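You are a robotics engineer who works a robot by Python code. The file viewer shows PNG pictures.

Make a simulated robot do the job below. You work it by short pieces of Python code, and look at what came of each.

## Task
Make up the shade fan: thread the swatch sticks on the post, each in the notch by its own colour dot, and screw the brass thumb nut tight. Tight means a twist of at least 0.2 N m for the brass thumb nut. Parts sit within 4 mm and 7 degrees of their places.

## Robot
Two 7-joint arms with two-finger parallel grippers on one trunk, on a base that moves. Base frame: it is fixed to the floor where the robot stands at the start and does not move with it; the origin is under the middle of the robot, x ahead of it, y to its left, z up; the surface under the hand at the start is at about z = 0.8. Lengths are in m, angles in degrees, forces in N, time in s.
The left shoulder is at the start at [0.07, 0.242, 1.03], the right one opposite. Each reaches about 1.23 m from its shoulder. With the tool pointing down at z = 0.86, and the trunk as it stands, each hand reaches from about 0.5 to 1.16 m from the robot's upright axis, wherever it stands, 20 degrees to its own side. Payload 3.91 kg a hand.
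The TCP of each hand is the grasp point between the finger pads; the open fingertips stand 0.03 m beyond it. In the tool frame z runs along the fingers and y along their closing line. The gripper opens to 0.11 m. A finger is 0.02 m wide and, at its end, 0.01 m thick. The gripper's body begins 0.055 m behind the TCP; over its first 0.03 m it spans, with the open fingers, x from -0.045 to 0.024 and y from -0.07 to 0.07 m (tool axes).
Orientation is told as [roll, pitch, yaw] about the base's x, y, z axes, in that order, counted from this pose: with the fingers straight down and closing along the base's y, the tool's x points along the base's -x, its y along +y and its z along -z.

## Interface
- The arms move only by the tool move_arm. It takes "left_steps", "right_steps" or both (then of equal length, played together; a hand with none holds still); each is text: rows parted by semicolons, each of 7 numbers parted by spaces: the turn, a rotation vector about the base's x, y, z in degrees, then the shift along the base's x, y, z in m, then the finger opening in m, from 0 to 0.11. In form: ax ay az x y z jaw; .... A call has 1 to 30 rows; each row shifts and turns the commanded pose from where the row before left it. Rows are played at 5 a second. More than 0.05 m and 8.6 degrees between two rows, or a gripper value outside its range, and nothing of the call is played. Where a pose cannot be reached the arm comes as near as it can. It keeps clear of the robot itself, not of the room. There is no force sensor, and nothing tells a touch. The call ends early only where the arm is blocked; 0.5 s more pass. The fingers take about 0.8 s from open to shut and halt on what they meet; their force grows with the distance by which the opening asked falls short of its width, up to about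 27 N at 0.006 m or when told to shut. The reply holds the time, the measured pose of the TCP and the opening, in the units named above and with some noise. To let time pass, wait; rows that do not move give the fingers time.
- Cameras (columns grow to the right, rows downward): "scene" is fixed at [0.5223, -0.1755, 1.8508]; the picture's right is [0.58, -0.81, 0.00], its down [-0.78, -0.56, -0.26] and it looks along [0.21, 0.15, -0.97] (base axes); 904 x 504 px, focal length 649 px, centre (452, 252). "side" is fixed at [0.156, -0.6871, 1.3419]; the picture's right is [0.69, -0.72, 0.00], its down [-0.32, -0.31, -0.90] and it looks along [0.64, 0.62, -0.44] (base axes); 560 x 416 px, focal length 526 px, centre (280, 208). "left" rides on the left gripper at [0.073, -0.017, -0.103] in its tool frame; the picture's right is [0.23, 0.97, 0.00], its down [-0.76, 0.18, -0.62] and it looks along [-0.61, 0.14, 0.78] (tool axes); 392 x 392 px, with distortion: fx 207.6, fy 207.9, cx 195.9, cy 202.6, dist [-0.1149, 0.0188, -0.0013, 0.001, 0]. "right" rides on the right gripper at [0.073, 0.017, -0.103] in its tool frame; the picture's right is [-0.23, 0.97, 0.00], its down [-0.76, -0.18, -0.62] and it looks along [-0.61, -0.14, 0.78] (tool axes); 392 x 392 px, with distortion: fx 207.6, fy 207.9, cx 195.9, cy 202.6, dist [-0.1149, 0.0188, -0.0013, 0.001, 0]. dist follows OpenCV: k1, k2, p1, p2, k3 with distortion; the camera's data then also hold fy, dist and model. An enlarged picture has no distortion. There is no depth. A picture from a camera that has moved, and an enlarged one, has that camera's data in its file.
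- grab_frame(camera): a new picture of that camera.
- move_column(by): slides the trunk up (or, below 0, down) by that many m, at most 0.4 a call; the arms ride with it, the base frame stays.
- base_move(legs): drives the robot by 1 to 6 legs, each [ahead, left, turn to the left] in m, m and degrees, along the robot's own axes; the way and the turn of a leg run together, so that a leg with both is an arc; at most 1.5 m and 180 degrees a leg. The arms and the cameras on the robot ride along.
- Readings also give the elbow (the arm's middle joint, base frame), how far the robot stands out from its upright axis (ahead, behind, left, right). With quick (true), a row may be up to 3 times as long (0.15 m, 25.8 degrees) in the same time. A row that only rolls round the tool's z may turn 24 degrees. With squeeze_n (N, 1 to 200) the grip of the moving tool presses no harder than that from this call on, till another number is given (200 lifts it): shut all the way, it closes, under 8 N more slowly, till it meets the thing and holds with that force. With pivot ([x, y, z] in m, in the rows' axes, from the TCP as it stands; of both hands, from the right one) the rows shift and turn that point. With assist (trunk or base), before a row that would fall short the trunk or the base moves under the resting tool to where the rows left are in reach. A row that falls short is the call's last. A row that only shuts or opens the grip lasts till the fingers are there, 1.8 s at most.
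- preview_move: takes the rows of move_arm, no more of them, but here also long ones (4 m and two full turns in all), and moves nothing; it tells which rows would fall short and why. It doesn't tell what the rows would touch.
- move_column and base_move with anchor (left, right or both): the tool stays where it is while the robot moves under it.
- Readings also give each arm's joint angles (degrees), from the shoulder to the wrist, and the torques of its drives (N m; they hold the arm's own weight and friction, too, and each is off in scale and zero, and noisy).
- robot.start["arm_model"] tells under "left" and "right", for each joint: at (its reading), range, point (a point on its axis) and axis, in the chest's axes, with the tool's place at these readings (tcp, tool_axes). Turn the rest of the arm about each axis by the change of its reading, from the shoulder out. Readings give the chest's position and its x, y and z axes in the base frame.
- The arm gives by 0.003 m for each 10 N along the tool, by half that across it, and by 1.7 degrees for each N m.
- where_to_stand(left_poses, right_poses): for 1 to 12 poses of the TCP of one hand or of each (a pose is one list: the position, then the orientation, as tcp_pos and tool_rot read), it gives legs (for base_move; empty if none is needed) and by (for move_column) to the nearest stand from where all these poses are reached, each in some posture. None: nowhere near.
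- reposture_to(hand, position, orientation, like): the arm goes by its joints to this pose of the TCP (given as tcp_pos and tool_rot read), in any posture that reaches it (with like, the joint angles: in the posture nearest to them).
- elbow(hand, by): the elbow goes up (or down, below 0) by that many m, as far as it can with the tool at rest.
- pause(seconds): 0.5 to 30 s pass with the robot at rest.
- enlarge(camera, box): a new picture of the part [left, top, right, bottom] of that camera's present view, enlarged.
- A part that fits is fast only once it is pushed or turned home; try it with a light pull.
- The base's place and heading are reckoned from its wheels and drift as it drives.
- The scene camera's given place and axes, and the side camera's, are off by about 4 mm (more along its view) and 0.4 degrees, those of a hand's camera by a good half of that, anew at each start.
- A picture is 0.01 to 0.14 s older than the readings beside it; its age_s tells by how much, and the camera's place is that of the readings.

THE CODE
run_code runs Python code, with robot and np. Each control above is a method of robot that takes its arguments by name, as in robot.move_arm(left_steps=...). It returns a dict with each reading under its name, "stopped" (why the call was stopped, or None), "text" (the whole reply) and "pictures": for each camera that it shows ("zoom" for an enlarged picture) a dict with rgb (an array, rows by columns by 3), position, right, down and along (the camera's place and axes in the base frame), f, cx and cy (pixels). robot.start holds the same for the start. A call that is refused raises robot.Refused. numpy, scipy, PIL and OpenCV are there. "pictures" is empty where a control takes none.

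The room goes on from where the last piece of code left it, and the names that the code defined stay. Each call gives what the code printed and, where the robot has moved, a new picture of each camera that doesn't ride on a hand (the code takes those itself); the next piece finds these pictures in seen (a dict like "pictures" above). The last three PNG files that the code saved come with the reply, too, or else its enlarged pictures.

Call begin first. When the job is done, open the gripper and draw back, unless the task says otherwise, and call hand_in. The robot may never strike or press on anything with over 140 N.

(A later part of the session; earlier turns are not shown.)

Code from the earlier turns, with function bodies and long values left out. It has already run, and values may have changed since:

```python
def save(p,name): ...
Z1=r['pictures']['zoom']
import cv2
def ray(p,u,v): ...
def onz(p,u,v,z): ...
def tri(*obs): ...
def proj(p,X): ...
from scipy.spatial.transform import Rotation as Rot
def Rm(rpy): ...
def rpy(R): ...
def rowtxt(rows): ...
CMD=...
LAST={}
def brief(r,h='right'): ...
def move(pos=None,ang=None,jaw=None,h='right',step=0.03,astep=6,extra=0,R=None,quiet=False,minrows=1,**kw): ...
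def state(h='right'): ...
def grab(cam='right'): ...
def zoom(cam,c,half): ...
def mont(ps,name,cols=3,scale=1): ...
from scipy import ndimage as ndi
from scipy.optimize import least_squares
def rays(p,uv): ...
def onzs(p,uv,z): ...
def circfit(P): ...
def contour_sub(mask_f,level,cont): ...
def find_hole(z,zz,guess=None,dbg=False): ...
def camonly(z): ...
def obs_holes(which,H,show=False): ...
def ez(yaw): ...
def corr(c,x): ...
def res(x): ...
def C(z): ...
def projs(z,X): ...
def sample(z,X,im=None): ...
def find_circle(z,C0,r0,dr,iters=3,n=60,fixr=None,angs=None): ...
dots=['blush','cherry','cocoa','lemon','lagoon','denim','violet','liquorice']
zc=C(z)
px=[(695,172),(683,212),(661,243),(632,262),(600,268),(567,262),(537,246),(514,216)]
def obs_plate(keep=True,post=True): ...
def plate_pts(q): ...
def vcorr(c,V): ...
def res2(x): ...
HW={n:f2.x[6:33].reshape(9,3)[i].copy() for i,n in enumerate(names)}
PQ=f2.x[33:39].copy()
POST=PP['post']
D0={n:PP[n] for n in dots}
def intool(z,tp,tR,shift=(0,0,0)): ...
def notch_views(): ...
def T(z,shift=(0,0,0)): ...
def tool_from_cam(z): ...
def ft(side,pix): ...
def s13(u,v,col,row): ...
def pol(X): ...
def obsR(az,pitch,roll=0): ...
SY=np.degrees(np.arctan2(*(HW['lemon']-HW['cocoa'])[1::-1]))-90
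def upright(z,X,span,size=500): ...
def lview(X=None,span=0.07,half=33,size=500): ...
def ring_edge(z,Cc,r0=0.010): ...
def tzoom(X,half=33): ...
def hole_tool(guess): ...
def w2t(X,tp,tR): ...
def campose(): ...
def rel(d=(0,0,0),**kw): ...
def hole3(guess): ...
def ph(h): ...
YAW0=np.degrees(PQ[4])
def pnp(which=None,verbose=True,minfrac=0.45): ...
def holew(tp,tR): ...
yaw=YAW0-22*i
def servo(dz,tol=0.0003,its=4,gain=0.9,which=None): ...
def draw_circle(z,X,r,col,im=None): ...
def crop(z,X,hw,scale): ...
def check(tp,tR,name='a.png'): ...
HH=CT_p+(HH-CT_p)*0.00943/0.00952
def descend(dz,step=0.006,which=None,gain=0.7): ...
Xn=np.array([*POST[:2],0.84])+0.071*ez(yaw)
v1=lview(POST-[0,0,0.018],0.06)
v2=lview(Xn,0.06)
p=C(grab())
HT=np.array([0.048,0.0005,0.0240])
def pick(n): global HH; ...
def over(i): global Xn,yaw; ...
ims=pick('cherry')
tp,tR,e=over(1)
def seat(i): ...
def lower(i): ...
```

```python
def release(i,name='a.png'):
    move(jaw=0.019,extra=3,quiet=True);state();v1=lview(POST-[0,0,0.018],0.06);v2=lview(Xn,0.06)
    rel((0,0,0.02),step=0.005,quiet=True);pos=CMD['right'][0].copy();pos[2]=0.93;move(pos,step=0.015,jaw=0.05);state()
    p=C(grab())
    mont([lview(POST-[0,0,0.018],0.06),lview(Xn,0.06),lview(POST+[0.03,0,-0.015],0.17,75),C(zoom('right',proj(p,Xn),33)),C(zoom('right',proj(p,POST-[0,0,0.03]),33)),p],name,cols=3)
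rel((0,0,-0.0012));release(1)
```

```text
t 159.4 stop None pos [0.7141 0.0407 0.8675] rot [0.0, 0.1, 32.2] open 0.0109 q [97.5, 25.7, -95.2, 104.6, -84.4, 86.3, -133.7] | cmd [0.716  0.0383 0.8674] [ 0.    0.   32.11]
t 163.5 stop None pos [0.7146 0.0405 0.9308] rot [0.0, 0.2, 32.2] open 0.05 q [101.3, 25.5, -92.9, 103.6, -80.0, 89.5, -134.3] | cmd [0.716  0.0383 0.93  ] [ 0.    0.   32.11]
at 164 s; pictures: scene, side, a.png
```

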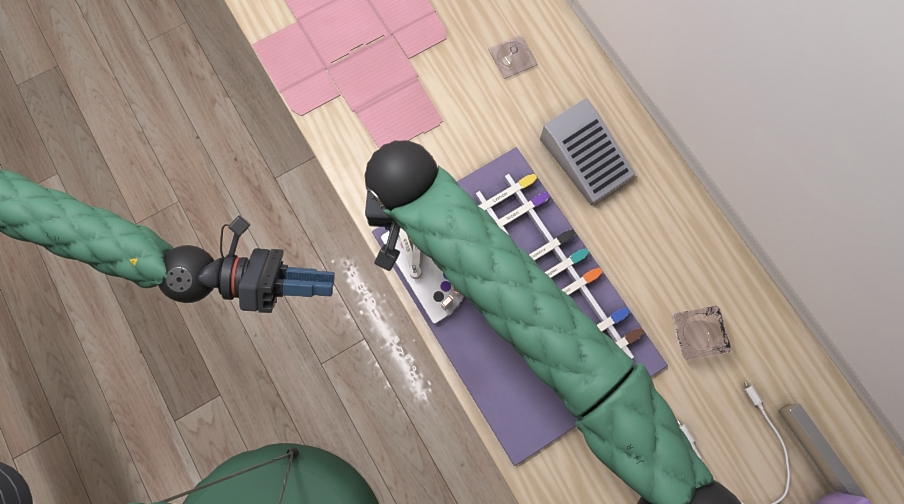

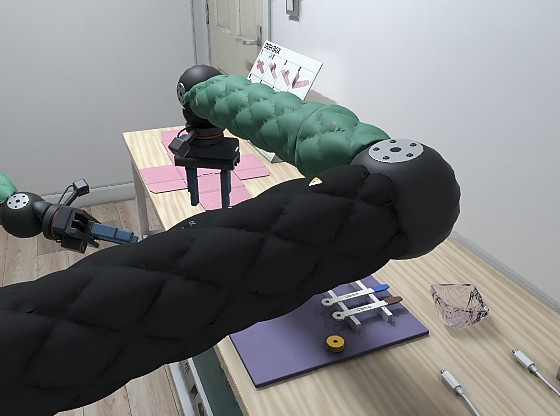

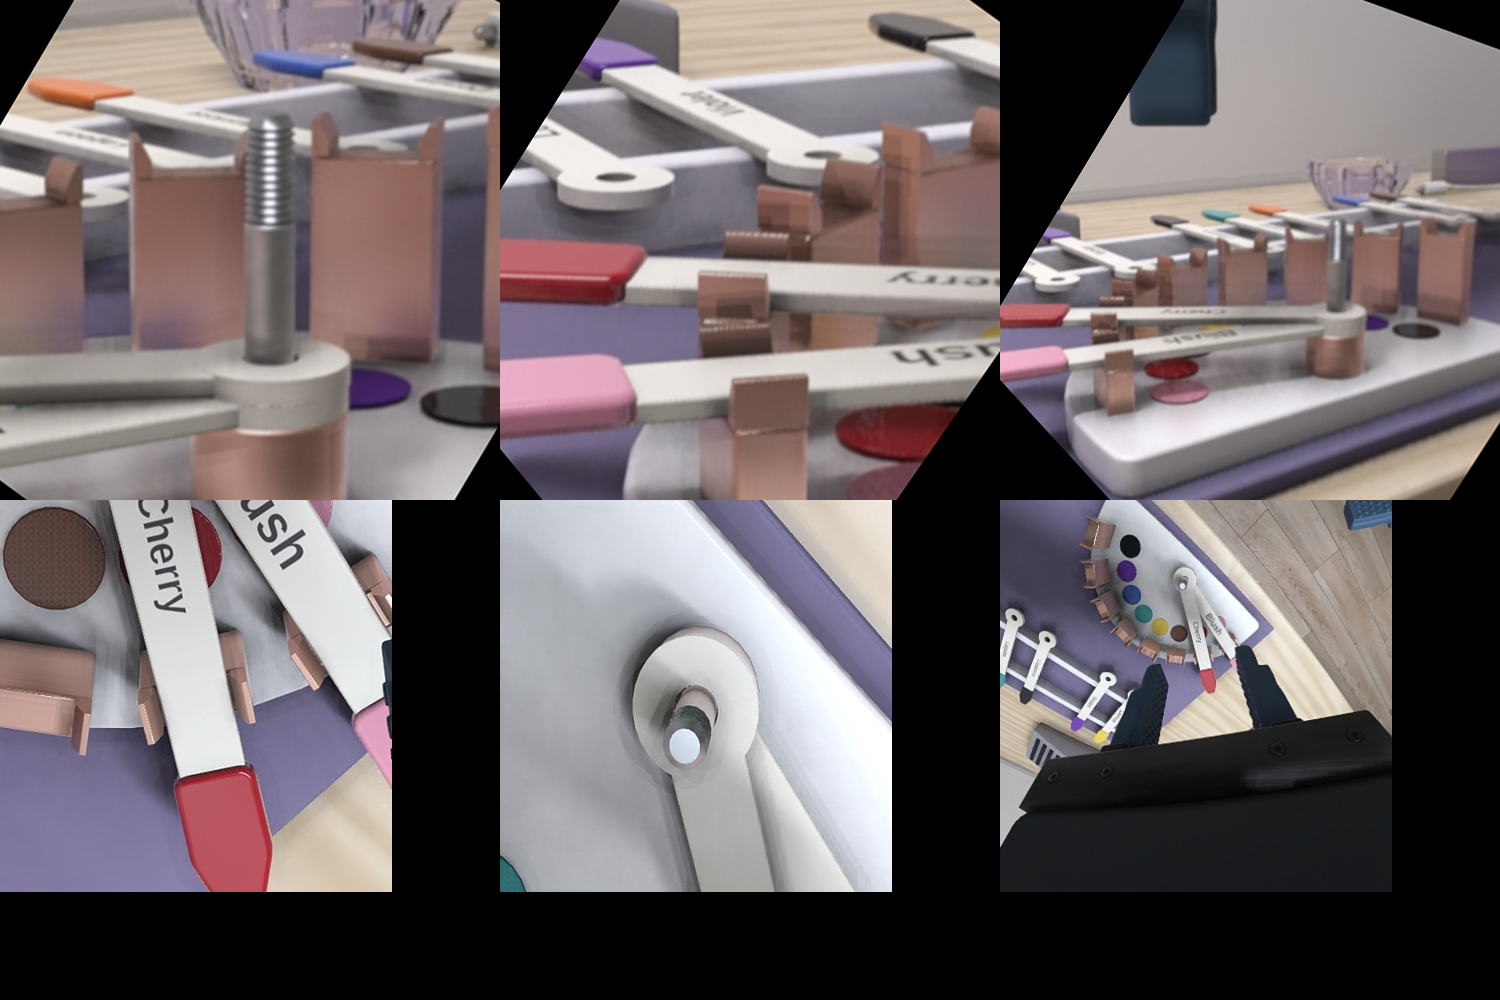

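```python
def lower(i):
    gap=0.028-(HH[2]+0.003)+0.0008
    tp,tR,e=descend(max(seat(i)+gap,-0.004),step=0.0035)
    if seat(i)+gap+0.003<-0.005: tp,tR,e=descend(seat(i)+gap+0.003,step=0.006)
    tp,tR,e=descend(seat(i)+gap,step=0.003)
    z=tzoom(HH)
    mont([z,lview(POST-[0,0,0.015],0.06),lview((Xn+POST)/2-[0,0,0.012],0.11,50),lview(Xn,0.06)],'a.png',cols=4)
ims=pick('cocoa')
tp,tR,e=over(2);check(tp,tR,'b.png');mont(ims,'c.png')
assert np.hypot(*e[:2])<0.0009
lower(2)
```

```text
hole [46.271  -0.3702 36.8877] z by hole r 38.2 rms 0.040 ring rms 0.055 off 0.01
hole [49.2443  0.5654 30.4182] z by hole r 31.6 rms 0.030 ring rms 0.062 off 0.02
hole [47.9065  0.287  24.2326] z by hole r 25.3 rms 0.031 ring rms 0.053 off 0.01
hole [47.6622  0.607  24.3357] z by hole r 25.3 rms 0.026 ring rms 0.051 off 0.01
hole [47.662   0.6185 24.3389] z by hole r 25.5 rms 0.060 ring rms 0.053 off 0.01
t 176.6 stop None pos [ 0.7423 -0.3053  0.9258] rot [-0.2, 0.2, -22.9] open 0.011 q [103.6, 56.1, -96.9, 107.7, -81.7, 91.8, -105.9] | cmd [ 0.7438 -0.306   0.925 ] [  0.     0.   -22.92]
pnp [('lem', np.float64(0.67)), ('lag', np.float64(0.78)), ('den', np.float64(0.88)), ('vio', np.float64(1.0)), ('liq', np.float64(1.0))] shift [ 1.6 -0.  -0.5] rms 0.53
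  err [-0.9   1.62 10.8 ] rpy [ 0.33 -0.06  9.53] dots 6
  err [-0.2   0.47  0.42] rpy [ 0.02 -0.05  9.86] dots 5
  err [-0.21  0.46  0.39] rpy [ 0.01 -0.06  9.89] dots 7
  err [0.67 0.05 1.13] rpy [-0.03  0.08  9.88] dots 5
  at [0.63 0.08 7.14] rpy [-0.03  0.09  9.92] dots 6
  at [ 0.1  -0.06  3.24] rpy [-0.05 -0.03  9.86] dots 5
  at [ 0.61 -0.2  -0.84] rpy [0.01 0.07 9.85] dots 6
  at [ 0.06 -0.2  -3.78] rpy [-0.16 -0.    9.83] dots 5
  at [ 0.06 -0.19 -3.78] rpy [-0.16  0.    9.83] dots 6
  at [ 0.53 -0.08 -9.33] rpy [-0.07  0.23  9.89] dots 5
  at [ -0.06  -0.2  -15.75] rpy [-0.04 -0.06  9.96] dots 5
  at [  0.34   0.05 -22.53] rpy [-0.12  0.08  9.9 ] dots 6
  at [  0.38   0.01 -22.58] rpy [-0.12  0.08  9.88] dots 5
  at [ -0.23  -0.43 -25.45] rpy [-0.03 -0.06  9.83] dots 5
at 195 s; pictures: scene, side, b.png, c.png, a.png
```

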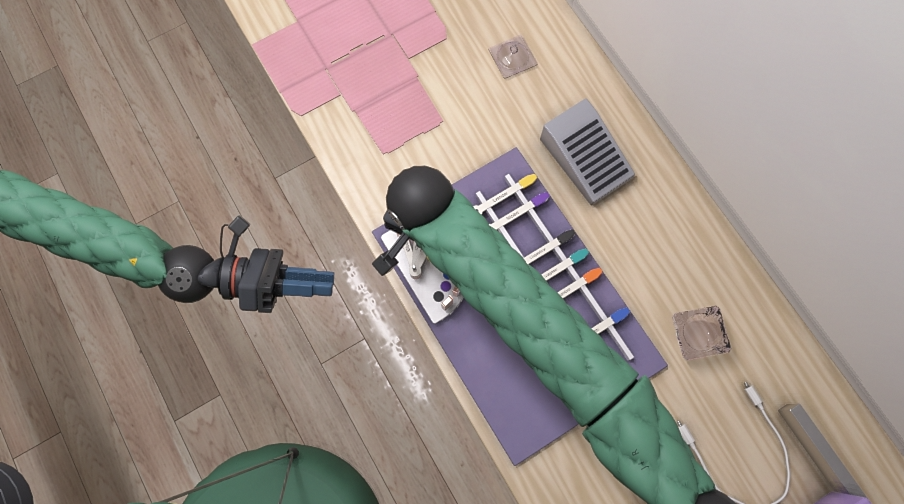

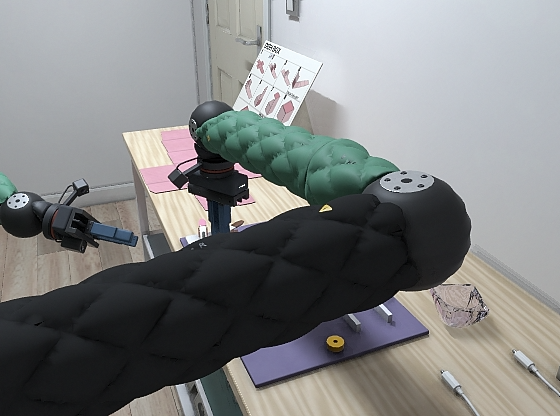

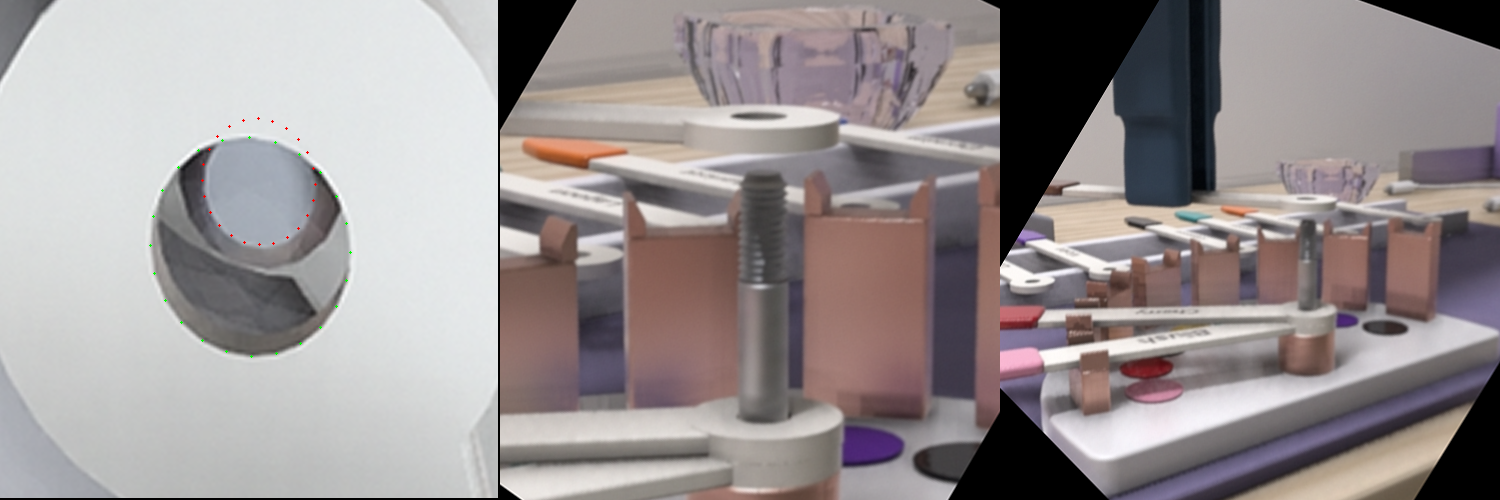

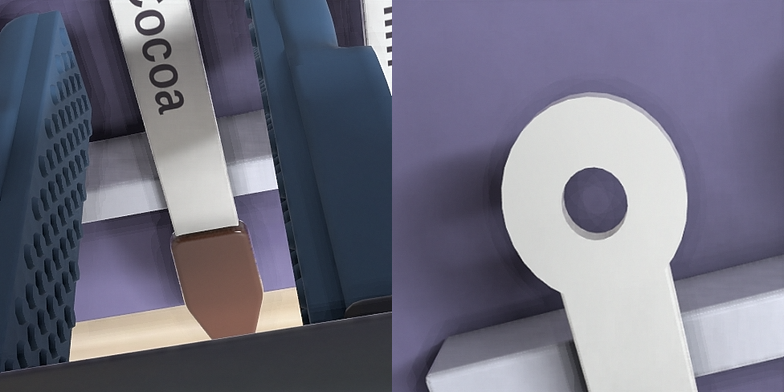

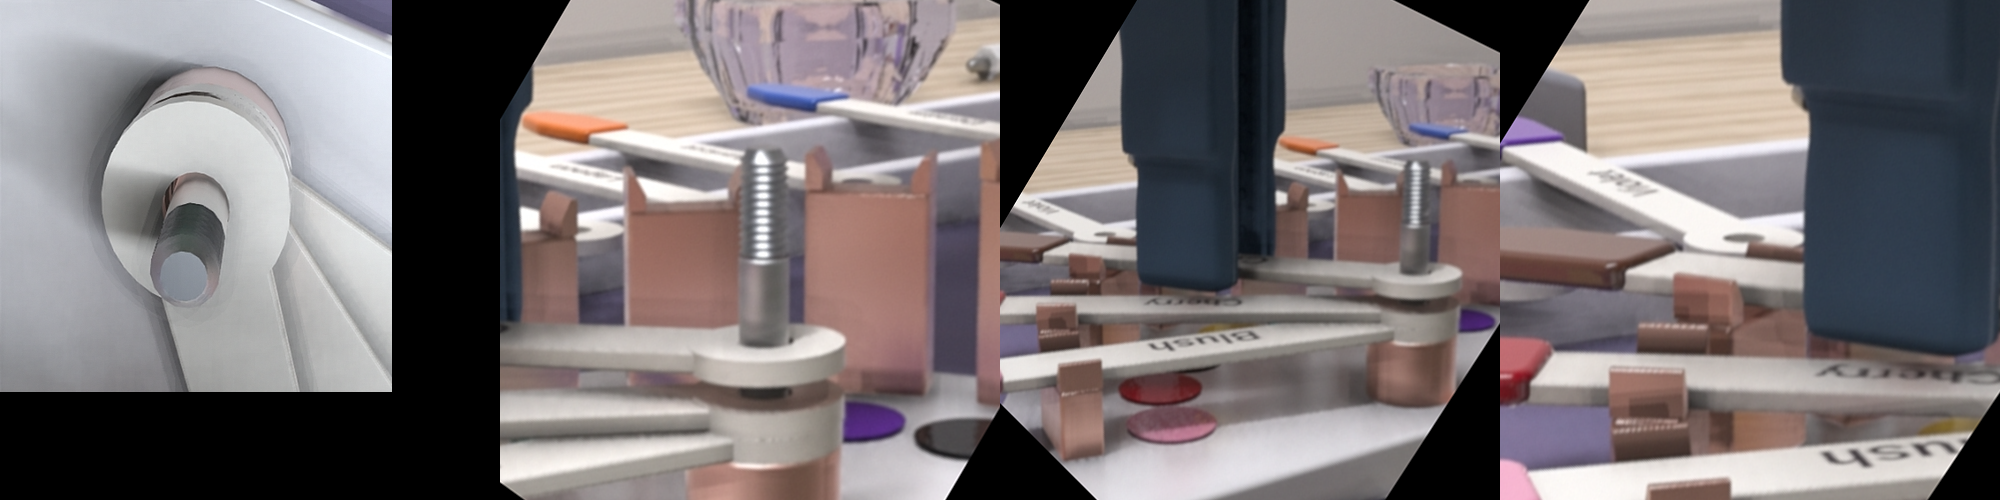

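```python
pnp_old=pnp
def dotness(im,n):
    im=im.astype(np.float32);s=im.sum(-1)+1e-3
    if n=='liquorice': return None
    return (im.max(-1)-im.min(-1))/(im.max(-1)+8)
def dot_edges(z,n):
    im=np.asarray(z['rgb']).astype(np.float32);X=D0[n];rr=np.linspace(0.0065,0.0115,81);out=[]
    for a in np.linspace(0,2*np.pi,90,endpoint=False):
        e=np.array([np.cos(a),np.sin(a),0]);pr=sample(z,X+rr[:,None]*e,im)
        if np.isnan(pr).any(): continue
        mx=pr.max(1);sat=(mx-pr.min(1))/(mx+8)
        o=pr[-8:].mean(0)
        if (o.max()-o.min())/(o.max()+8)>0.13 or o.max()<60: continue   # outside must be the pale plate
        if n=='liquorice': d=1-mx/o.max();th=0.55
        else: d=np.linalg.norm(pr/(o+1)-1,axis=1);th=0.25
        isd=(d>th)&((sat>0.2) if n!='liquorice' else (sat<0.3))
        if n!='liquorice':
            hsv=cv2.cvtColor(pr[None].clip(0,255).astype(np.uint8),cv2.COLOR_RGB2HSV)[0];dh=np.abs((hsv[:,0].astype(float)-HUE[n]+90)%180-90);isd&=dh<12
        idx=np.where(isd)[0]
        if len(idx)<8 or idx[-1]>72: continue
        i=idx[-1];gr=-np.gradient(ndi.gaussian_filter1d(d,1.0));lo=max(i-4,0);j=lo+np.argmax(gr[lo:i+7]);lo=max(j-4,0)
        w=np.maximum(gr[lo:j+5]-0.3*gr[j],0)
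        if w.sum()<=0: continue
        out.append(X+(w*rr[lo:j+5]).sum()/w.sum()*e)
    return np.array(out).reshape(-1,3)
HUE={}
for n,(u,v) in zip(dots,px):
    HUE[n]=float(cv2.cvtColor(np.asarray(zc['rgb'] if False else ims0['rgb'] if 'ims0' in globals() else Z1['rgb'])[{'blush':150,'cherry':144,'cocoa':155,'lemon':183,'lagoon':222,'denim':269,'violet':315,'liquorice':355}[n],{'blush':358,'cherry':406,'cocoa':452,'lemon':491,'lagoon':516,'denim':523,'violet':513,'liquorice':486}[n]][None,None].astype(np.uint8),cv2.COLOR_RGB2HSV)[0,0,0])
print(HUE)
def pnp2(which=None,verbose=True,wait=True):
    if wait: state()
    p=C(grab());E=[];cen=[];cnt={}
    for n in (which or dots):
        u,v=proj(p,D0[n])
        if not(10<u<382 and 10<v<205): continue
        z=C(zoom('right',(u,v),33));e=dot_edges(z,n)
        if len(e)>=5: E.append(e);cen.append(np.tile(D0[n],(len(e),1)));cnt[n]=len(e)
    E=np.vstack(E);cen=np.vstack(cen);o=p['position'];dirs=E-o
    best=None
    g=np.arange(-0.0024,0.00241,0.00015)
    for sx in g:
        for sy in g:
            s=np.exp(-((np.linalg.norm(E[:,:2]+[sx,sy]-cen[:,:2],axis=1)-0.009)/0.00025)**2).sum()
            if best is None or s>best[0]: best=(s,sx,sy)
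    def rs(V,m):
        d=dirs[m]@Rot.from_rotvec(V[3:6]).as_matrix().T;oo=o+V[:3];P=oo+d*((PQ[2]-oo[2])/d[:,2])[:,None]
        return (np.linalg.norm(P[:,:2]-cen[m,:2],axis=1)-0.009-V[6])
    V=np.array([best[1],best[2],0,0,0,0,0]);al=np.ones(len(E),bool)
    for th in (0.0005,0.0003,0.00025):
        m=np.abs(rs(V,al))<th
        V=least_squares(lambda V:np.r_[rs(V,m)/0.0003,V[:3]/0.0008,V[3:6]/0.0012,V[6]/0.00005],V,x_scale=1e-3).x
    if verbose: print('pnp2',cnt,'inl',m.sum(),'shift',np.round(V[:3]*1000,2),'rms %.3f'%(1000*np.sqrt(np.mean(rs(V,m)**2))))
    return (*tool_from_cam(vcorr(p,V[:6])),int(m.sum()))
for fn in (pnp_old,pnp2):
    tp,tR,k=fn();print((holew(tp,tR)-POST)*1000,rpy(tR))
tp,tR,k=pnp2(['blush','cherry','cocoa','liquorice']);print((holew(tp,tR)-POST)*1000,rpy(tR))
release(2)
```

```text
{'blush': 170.0, 'cherry': 178.0, 'cocoa': 6.0, 'lemon': 23.0, 'lagoon': 90.0, 'denim': 112.0, 'violet': 133.0, 'liquorice': 140.0}
pnp [('blu', np.float64(0.47)), ('lem', np.float64(0.53)), ('lag', np.float64(0.6)), ('den', np.float64(0.93)), ('vio', np.float64(1.0)), ('liq', np.float64(1.0))] shift [-0.33 -0.52  0.36] rms 0.89
[ -0.2653  -0.3587 -25.2286] [-0.0383 -0.053   9.8479]
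pnp2 {'blush': 32, 'cherry': 30, 'lemon': 43, 'lagoon': 82, 'denim': 70, 'violet': 87, 'liquorice': 90} inl 430 shift [-0.27 -0.49  0.54] rms 0.075
[ -0.3099  -0.2864 -25.0765] [-0.0196 -0.0036  9.8887]
pnp2 {'blush': 32, 'cherry': 30, 'liquorice': 90} inl 152 shift [-0.35 -0.42  0.51] rms 0.067
[ -0.3277  -0.2545 -25.094 ] [-0.0378 -0.0307  9.8787]
t 200.9 stop None pos [0.7212 0.0213 0.9319] rot [-0.2, 0.1, 9.9] open 0.0498 q [101.5, 27.3, -93.5, 104.0, -80.0, 89.2, -113.5] | cmd [0.7212 0.0196 0.93  ] [ 0.    0.   10.11]
at 201 s; pictures: scene, side, a.png
```

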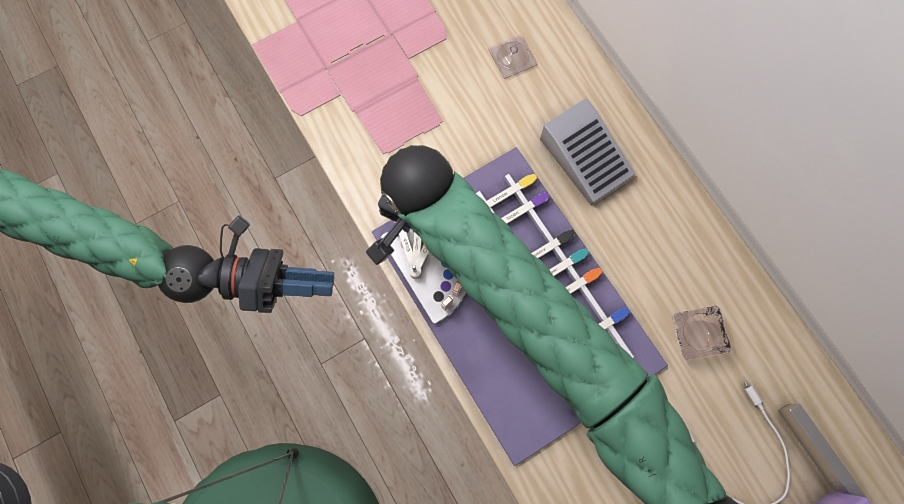

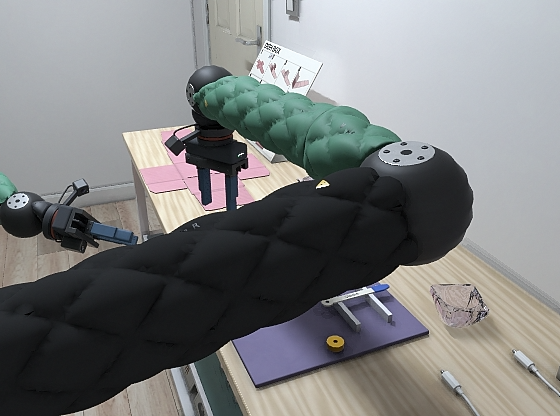

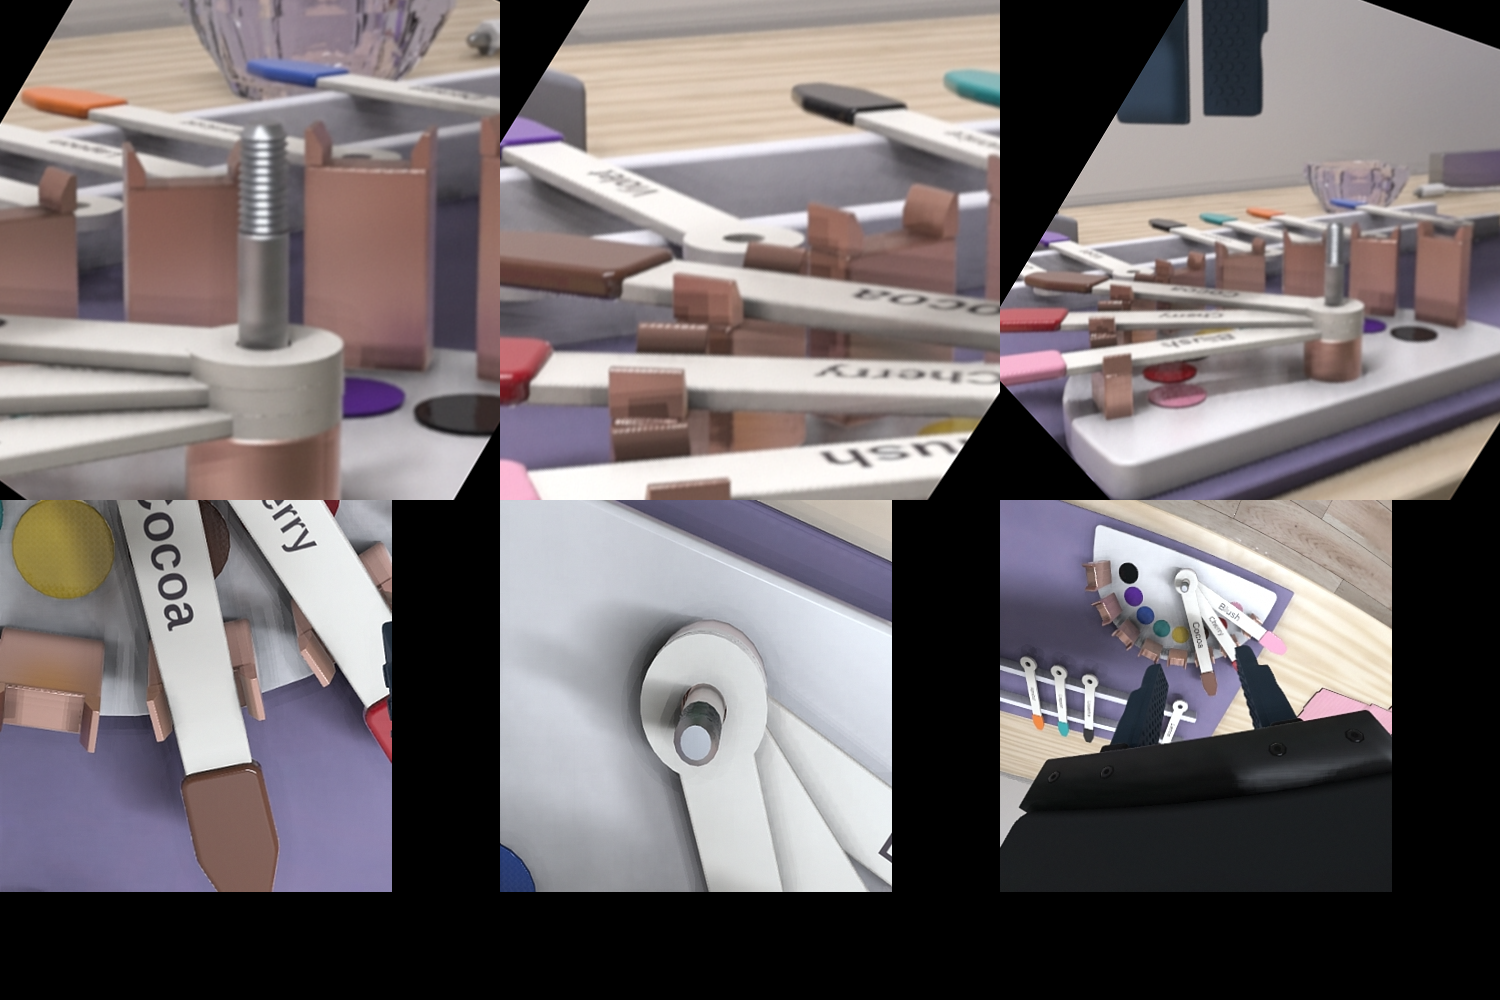

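```python
pnp=pnp2
ims=pick('lemon')
tp,tR,e=over(3);check(tp,tR,'b.png');mont(ims,'c.png')
assert np.hypot(*e[:2])<0.0009
lower(3)
```

```text
hole [48.5327 -2.1058 36.9151] z by hole r 38.0 rms 0.017 ring rms 0.050 off 0.02
hole [48.507   0.4394 30.4675] z by hole r 31.5 rms 0.013 ring rms 0.039 off 0.01
hole [46.4622  1.0823 23.7101] z by hole r 24.7 rms 0.017 ring rms 0.042 off 0.01
hole [46.0397  0.3301 22.1607] z by hole r 23.1 rms 0.012 ring rms 0.055 off 0.01
hole [46.0528  0.373  22.1075] z by hole r 23.2 rms 0.043 ring rms 0.065 off 0.02
t 212.8 stop None pos [ 0.86   -0.0255  0.9274] rot [-0.1, 0.1, -23.2] open 0.011 q [100.8, 25.3, -95.7, 85.6, -80.5, 89.4, -97.0] | cmd [ 0.8601 -0.0267  0.925 ] [  0.     0.   -22.92]
pnp2 {'blush': 31, 'cherry': 32, 'cocoa': 32, 'lemon': 33, 'lagoon': 60, 'denim': 74, 'violet': 86, 'liquorice': 90} inl 421 shift [-0.4   0.21  0.7 ] rms 0.067
  err [-0.23  2.07 10.04] rpy [ -0.38   0.16 -12.31] dots 418
  err [0.62 0.1  0.88] rpy [ -0.35   0.16 -12.28] dots 399
  err [-0.26 -0.12  0.39] rpy [ -0.43   0.2  -12.33] dots 396
  at [-0.24 -0.13  6.4 ] rpy [ -0.43   0.2  -12.33] dots 396
  at [-0.58 -0.02  2.42] rpy [ -0.33   0.22 -12.29] dots 382
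  at [ 0.26 -0.37 -0.2 ] rpy [ -0.4    0.21 -12.3 ] dots 358
  at [-0.04 -0.23 -3.89] rpy [ -0.33   0.26 -12.3 ] dots 383
  at [-0.02 -0.24 -3.85] rpy [ -0.34   0.25 -12.3 ] dots 383
  at [ -0.25  -0.04 -10.02] rpy [ -0.32   0.13 -12.3 ] dots 384
  at [ -0.27  -0.01 -15.95] rpy [ -0.34   0.24 -12.32] dots 371
  at [  0.27  -0.33 -17.37] rpy [ -0.4    0.29 -12.35] dots 370
  at [  0.27  -0.46 -18.  ] rpy [ -0.04   0.09 -11.85] dots 389
  at [  0.38  -0.17 -19.53] rpy [ -0.14   0.01 -11.85] dots 387
  at [ -0.27  -0.48 -19.97] rpy [ -0.06  -0.03 -11.85] dots 373
at 230 s; pictures: scene, side, b.png, c.png, a.png
```

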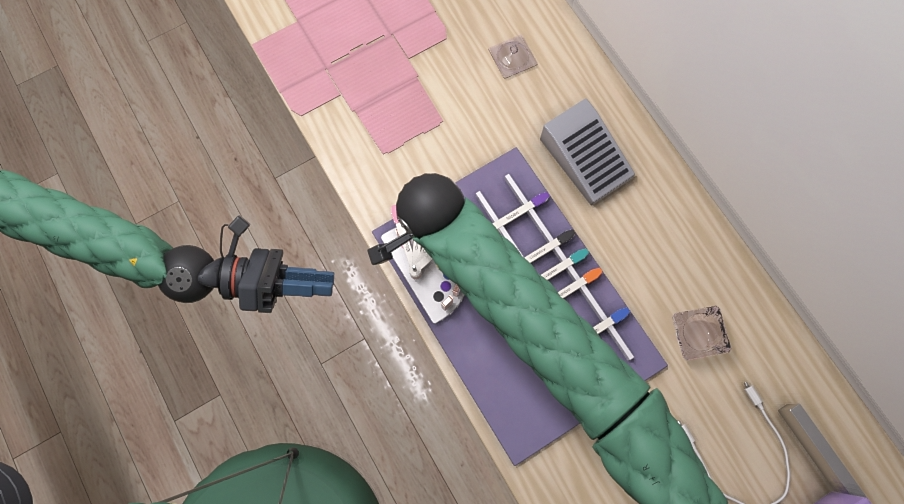

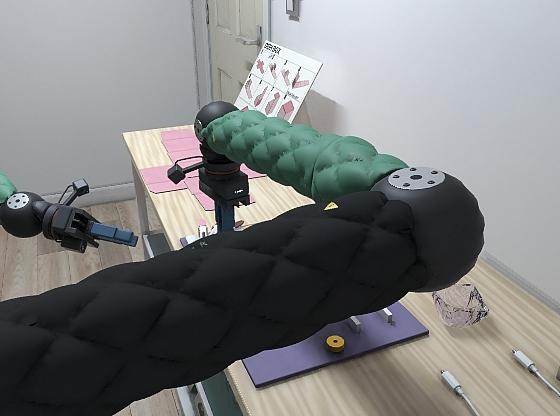

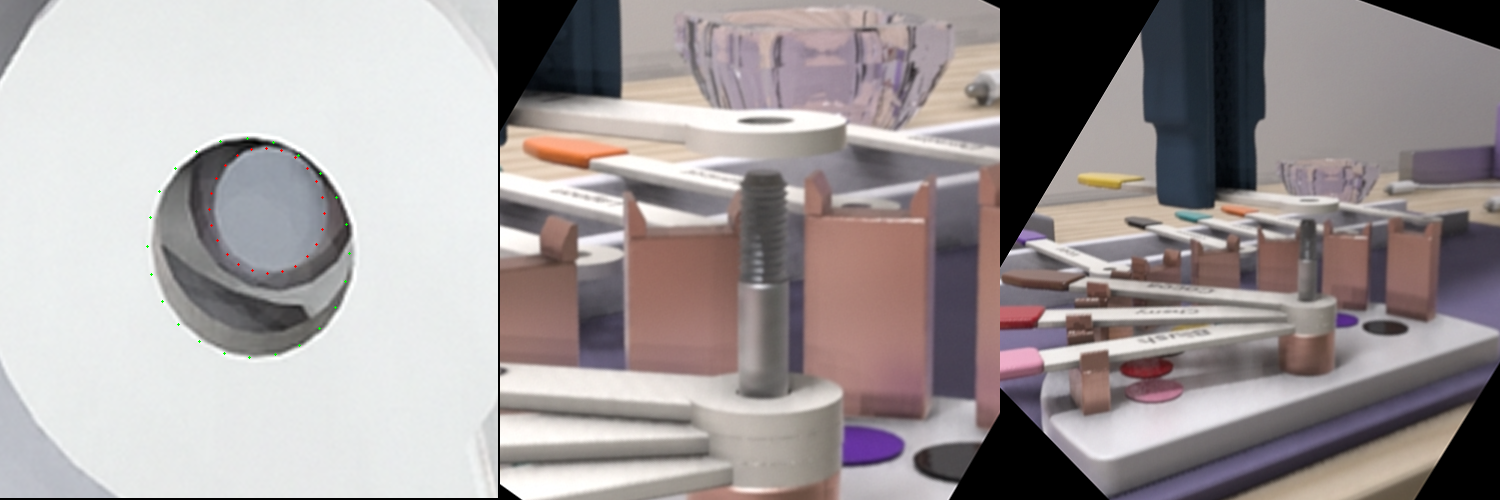

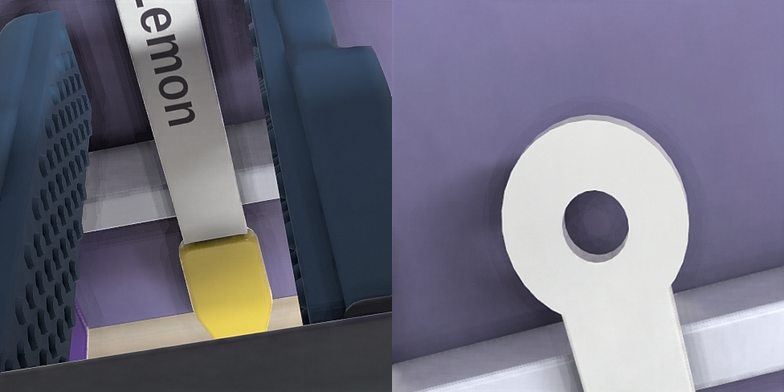

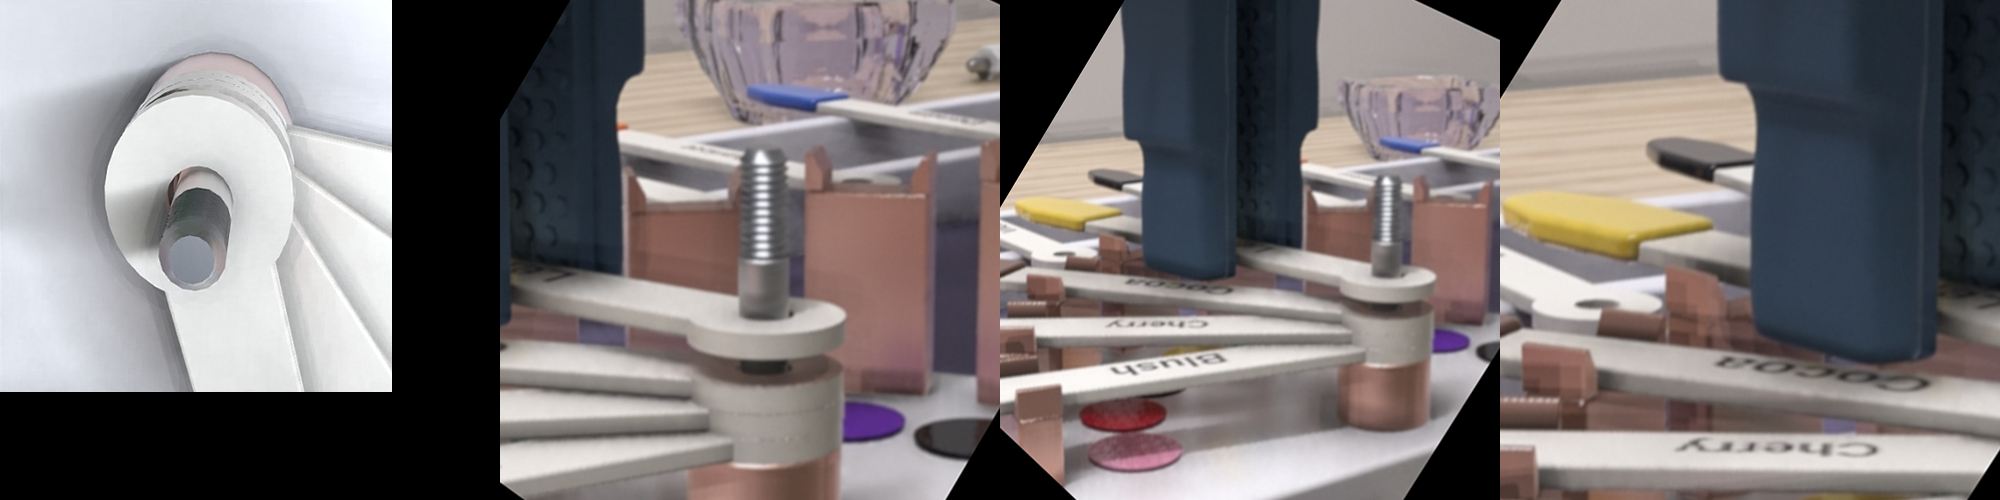

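```python
rel((0,0,-0.0008));release(3)
```

```text
t 230.5 stop None pos [0.7191 0.0035 0.872 ] rot [0.1, 0.1, -11.8] open 0.011 q [99.8, 29.1, -97.3, 106.0, -82.8, 84.9, -92.0] | cmd [0.7195 0.0028 0.8718] [  0.     0.   -11.89]
t 234.7 stop None pos [0.7188 0.0049 0.9297] rot [0.0, 0.1, -11.8] open 0.0499 q [102.6, 29.0, -94.5, 105.1, -79.3, 88.6, -92.5] | cmd [0.7195 0.0028 0.93  ] [  0.     0.   -11.89]
at 235 s; pictures: scene, side, a.png
```

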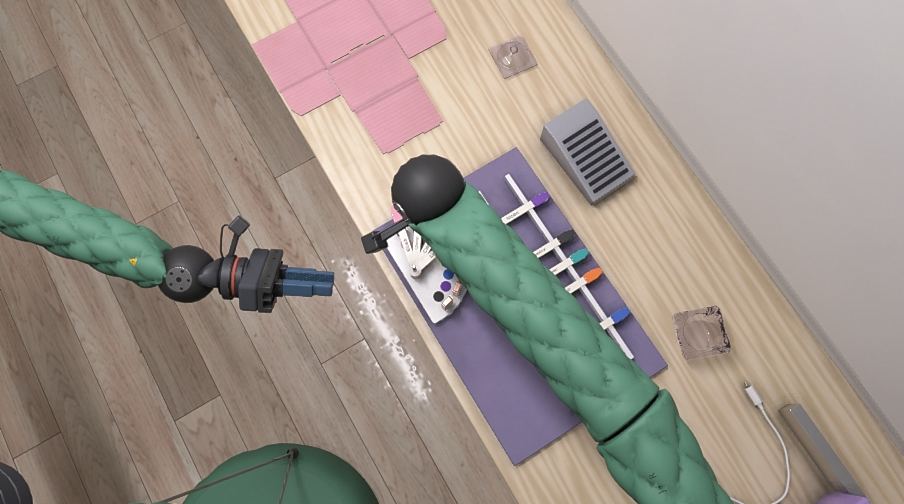

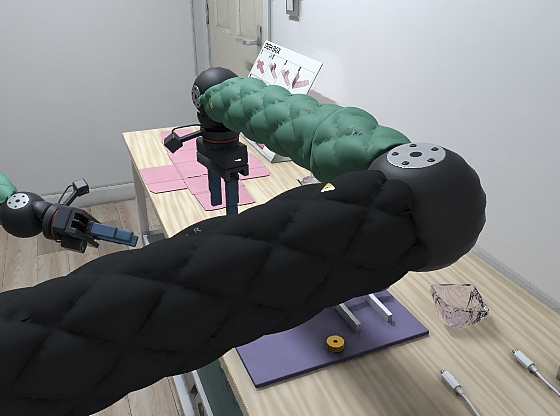

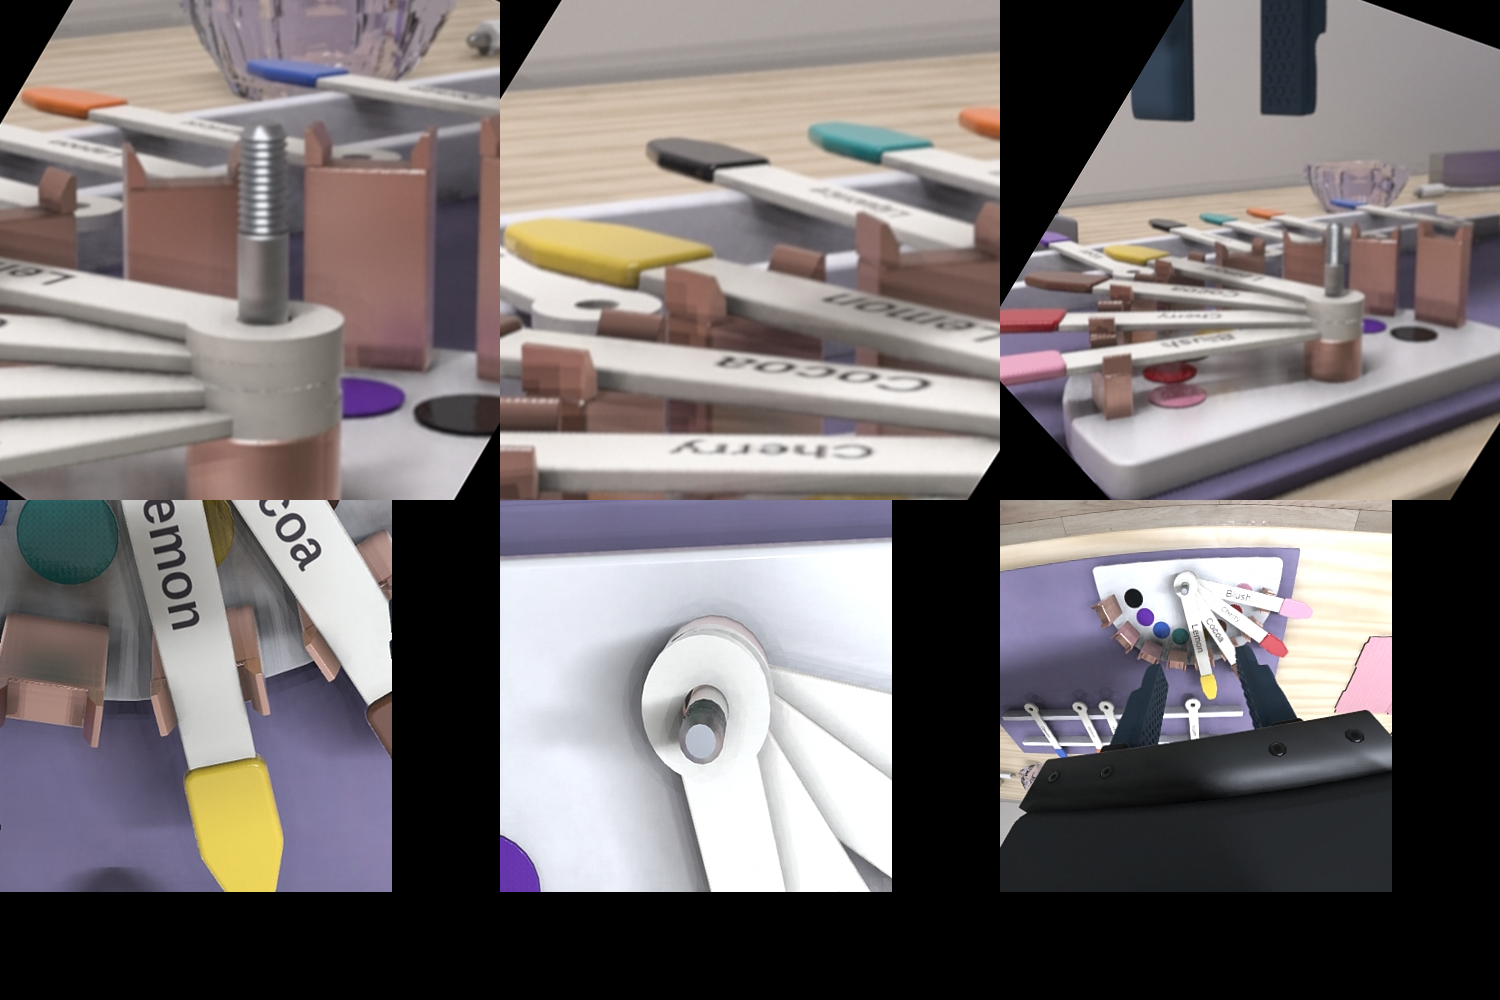

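```python
HT=np.array([0.048,0.0005,0.0243])
ims=pick('lagoon')
tp,tR,e=over(4);check(tp,tR,'b.png');mont(ims,'c.png')
assert np.hypot(*e[:2])<0.0009
lower(4)
```

```text
hole [46.8238 -1.7204 37.821 ] z by hole r 38.9 rms 0.026 ring rms 0.053 off 0.01
hole [47.6773  0.6192 29.8953] z by hole r 31.1 rms 0.037 ring rms 0.047 off 0.01
hole [48.7697  0.5901 23.1315] z by hole r 24.2 rms 0.040 ring rms 0.050 off 0.01
hole [48.8472  0.3153 24.7365] z by hole r 25.7 rms 0.020 ring rms 0.043 off 0.01
hole [48.498   0.4733 24.7666] z by hole r 26.0 rms 0.056 ring rms 0.058 off 0.01
hole [48.5056  0.5129 24.7294] z by hole r 26.1 rms 0.078 ring rms 0.069 off 0.01
t 247.7 stop None pos [ 0.8021 -0.1651  0.9248] rot [-0.1, 0.1, -23.2] open 0.011 q [102.1, 40.9, -96.5, 99.0, -81.0, 89.8, -99.2] | cmd [ 0.8034 -0.1673  0.925 ] [  0.     0.   -22.92]
pnp2 {'blush': 27, 'cherry': 28, 'cocoa': 33, 'lemon': 33, 'lagoon': 35, 'denim': 51, 'violet': 85, 'liquorice': 84} inl 365 shift [ 0.17 -0.19  0.31] rms 0.064
  err [-0.14  0.62  8.74] rpy [ -0.25  -0.12 -33.89] dots 364
  err [0.15 0.14 1.2 ] rpy [ -0.27  -0.18 -33.87] dots 371
  err [-0.96  0.64 -0.23] rpy [ -0.31  -0.11 -33.87] dots 378
  err [-0.13  0.04  0.26] rpy [ -0.26  -0.08 -33.9 ] dots 276
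  at [-0.15  0.05  6.24] rpy [ -0.26  -0.07 -33.89] dots 280
  at [ 0.57 -0.18  2.26] rpy [ -0.24  -0.01 -33.84] dots 372
  at [ 0.63  0.29 -0.54] rpy [ -0.39  -0.04 -33.81] dots 346
  at [-0.59  0.43 -3.82] rpy [ -0.32  -0.15 -33.86] dots 340
  at [-0.57  0.4  -3.8 ] rpy [ -0.32  -0.15 -33.86] dots 338
  at [-0.4  -0.1  -9.66] rpy [ -0.31  -0.18 -33.86] dots 340
  at [  0.32  -0.16 -16.2 ] rpy [ -0.28  -0.04 -33.85] dots 328
  at [ -0.27  -0.28 -16.69] rpy [ -0.32  -0.14 -33.91] dots 326
  at [ -0.3   -0.29 -16.72] rpy [ -0.32  -0.14 -33.91] dots 327
  at [  0.14   0.21 -20.07] rpy [ -0.32  -0.12 -33.88] dots 340
at 265 s; pictures: scene, side, b.png, c.png, a.png
```

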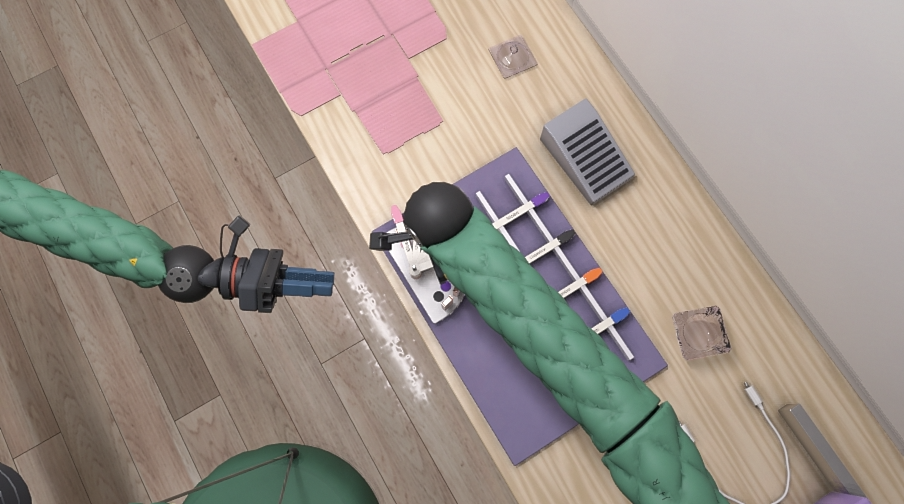

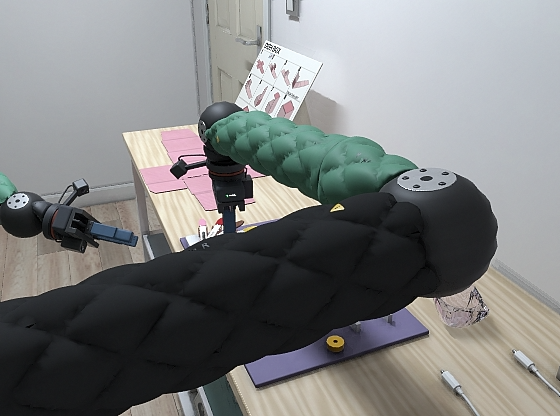

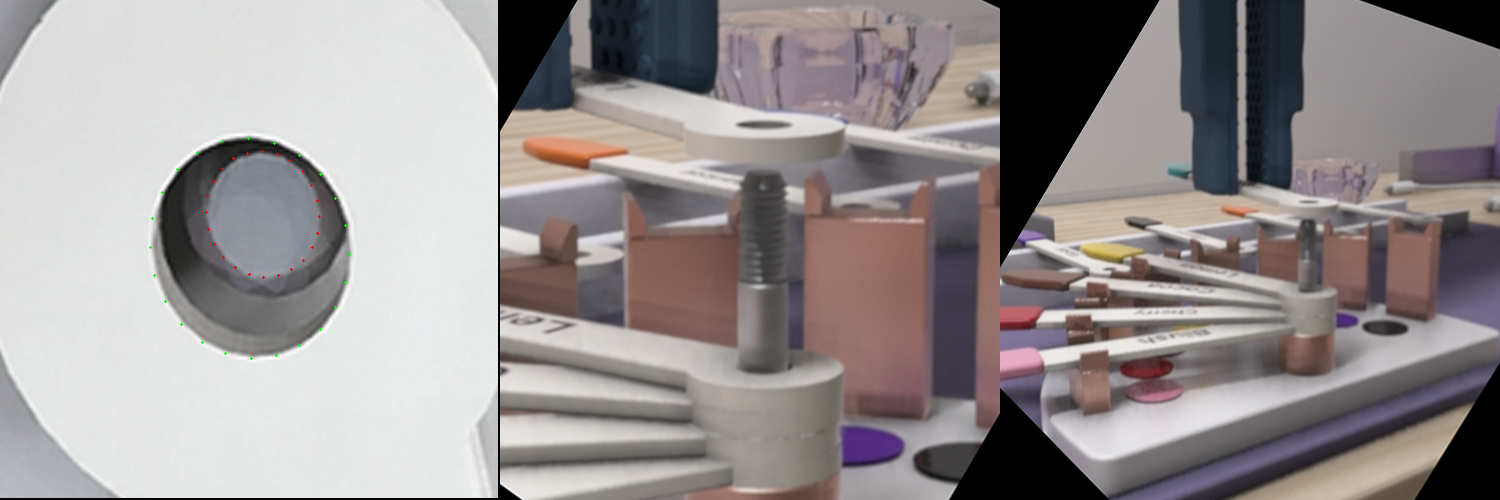

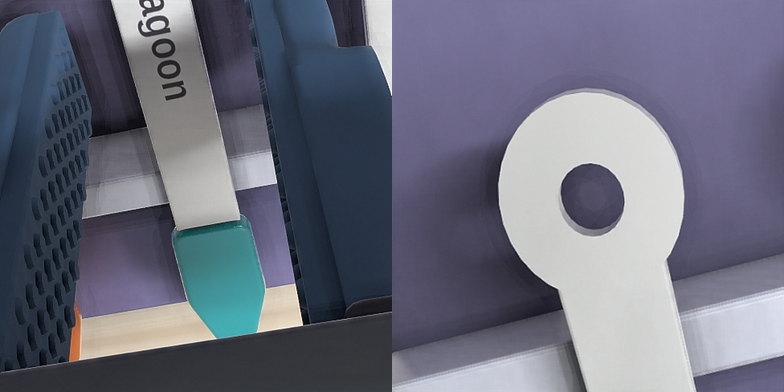

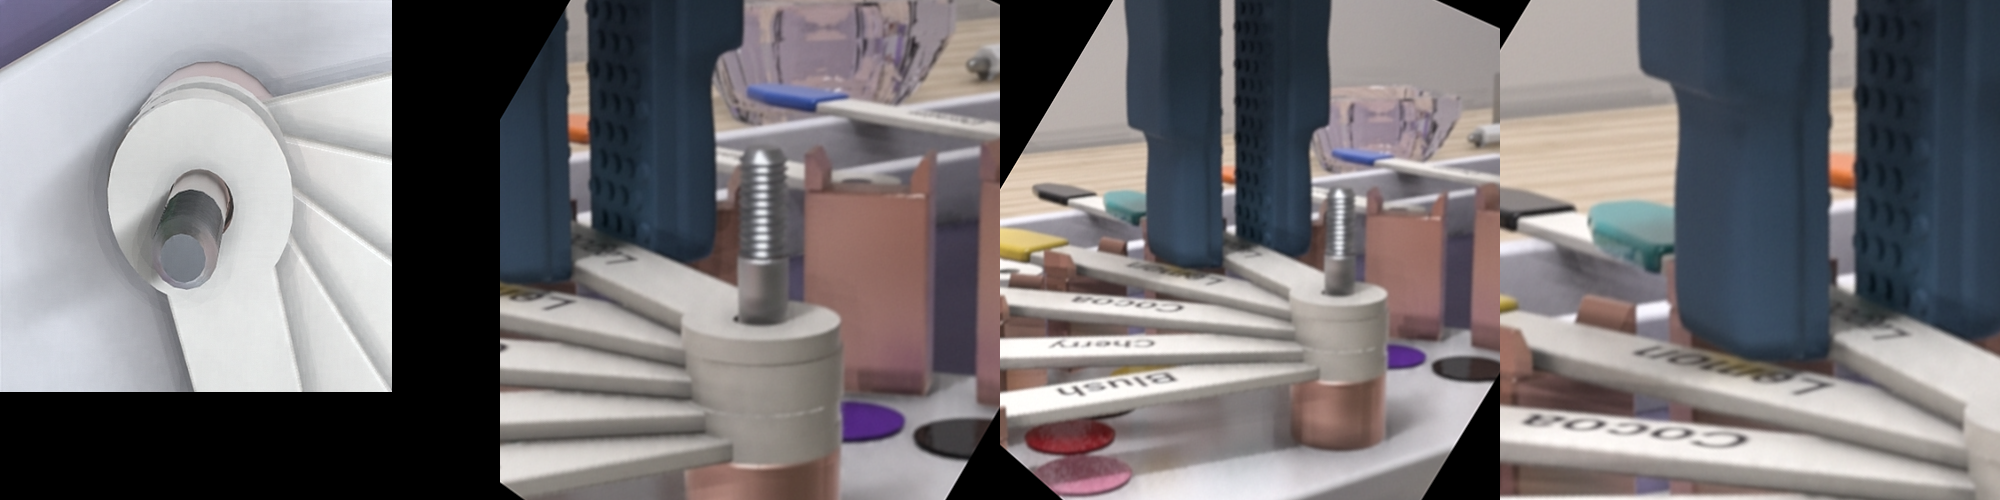

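```python
release(4)
```

```text
t 269.1 stop None pos [ 0.7157 -0.0128  0.9299] rot [-0.4, -0.1, -33.9] open 0.0501 q [103.6, 30.8, -96.0, 106.6, -79.0, 87.8, -71.1] | cmd [ 0.7153 -0.0151  0.93  ] [  0.     0.   -33.89]
at 270 s; pictures: scene, side, a.png
```

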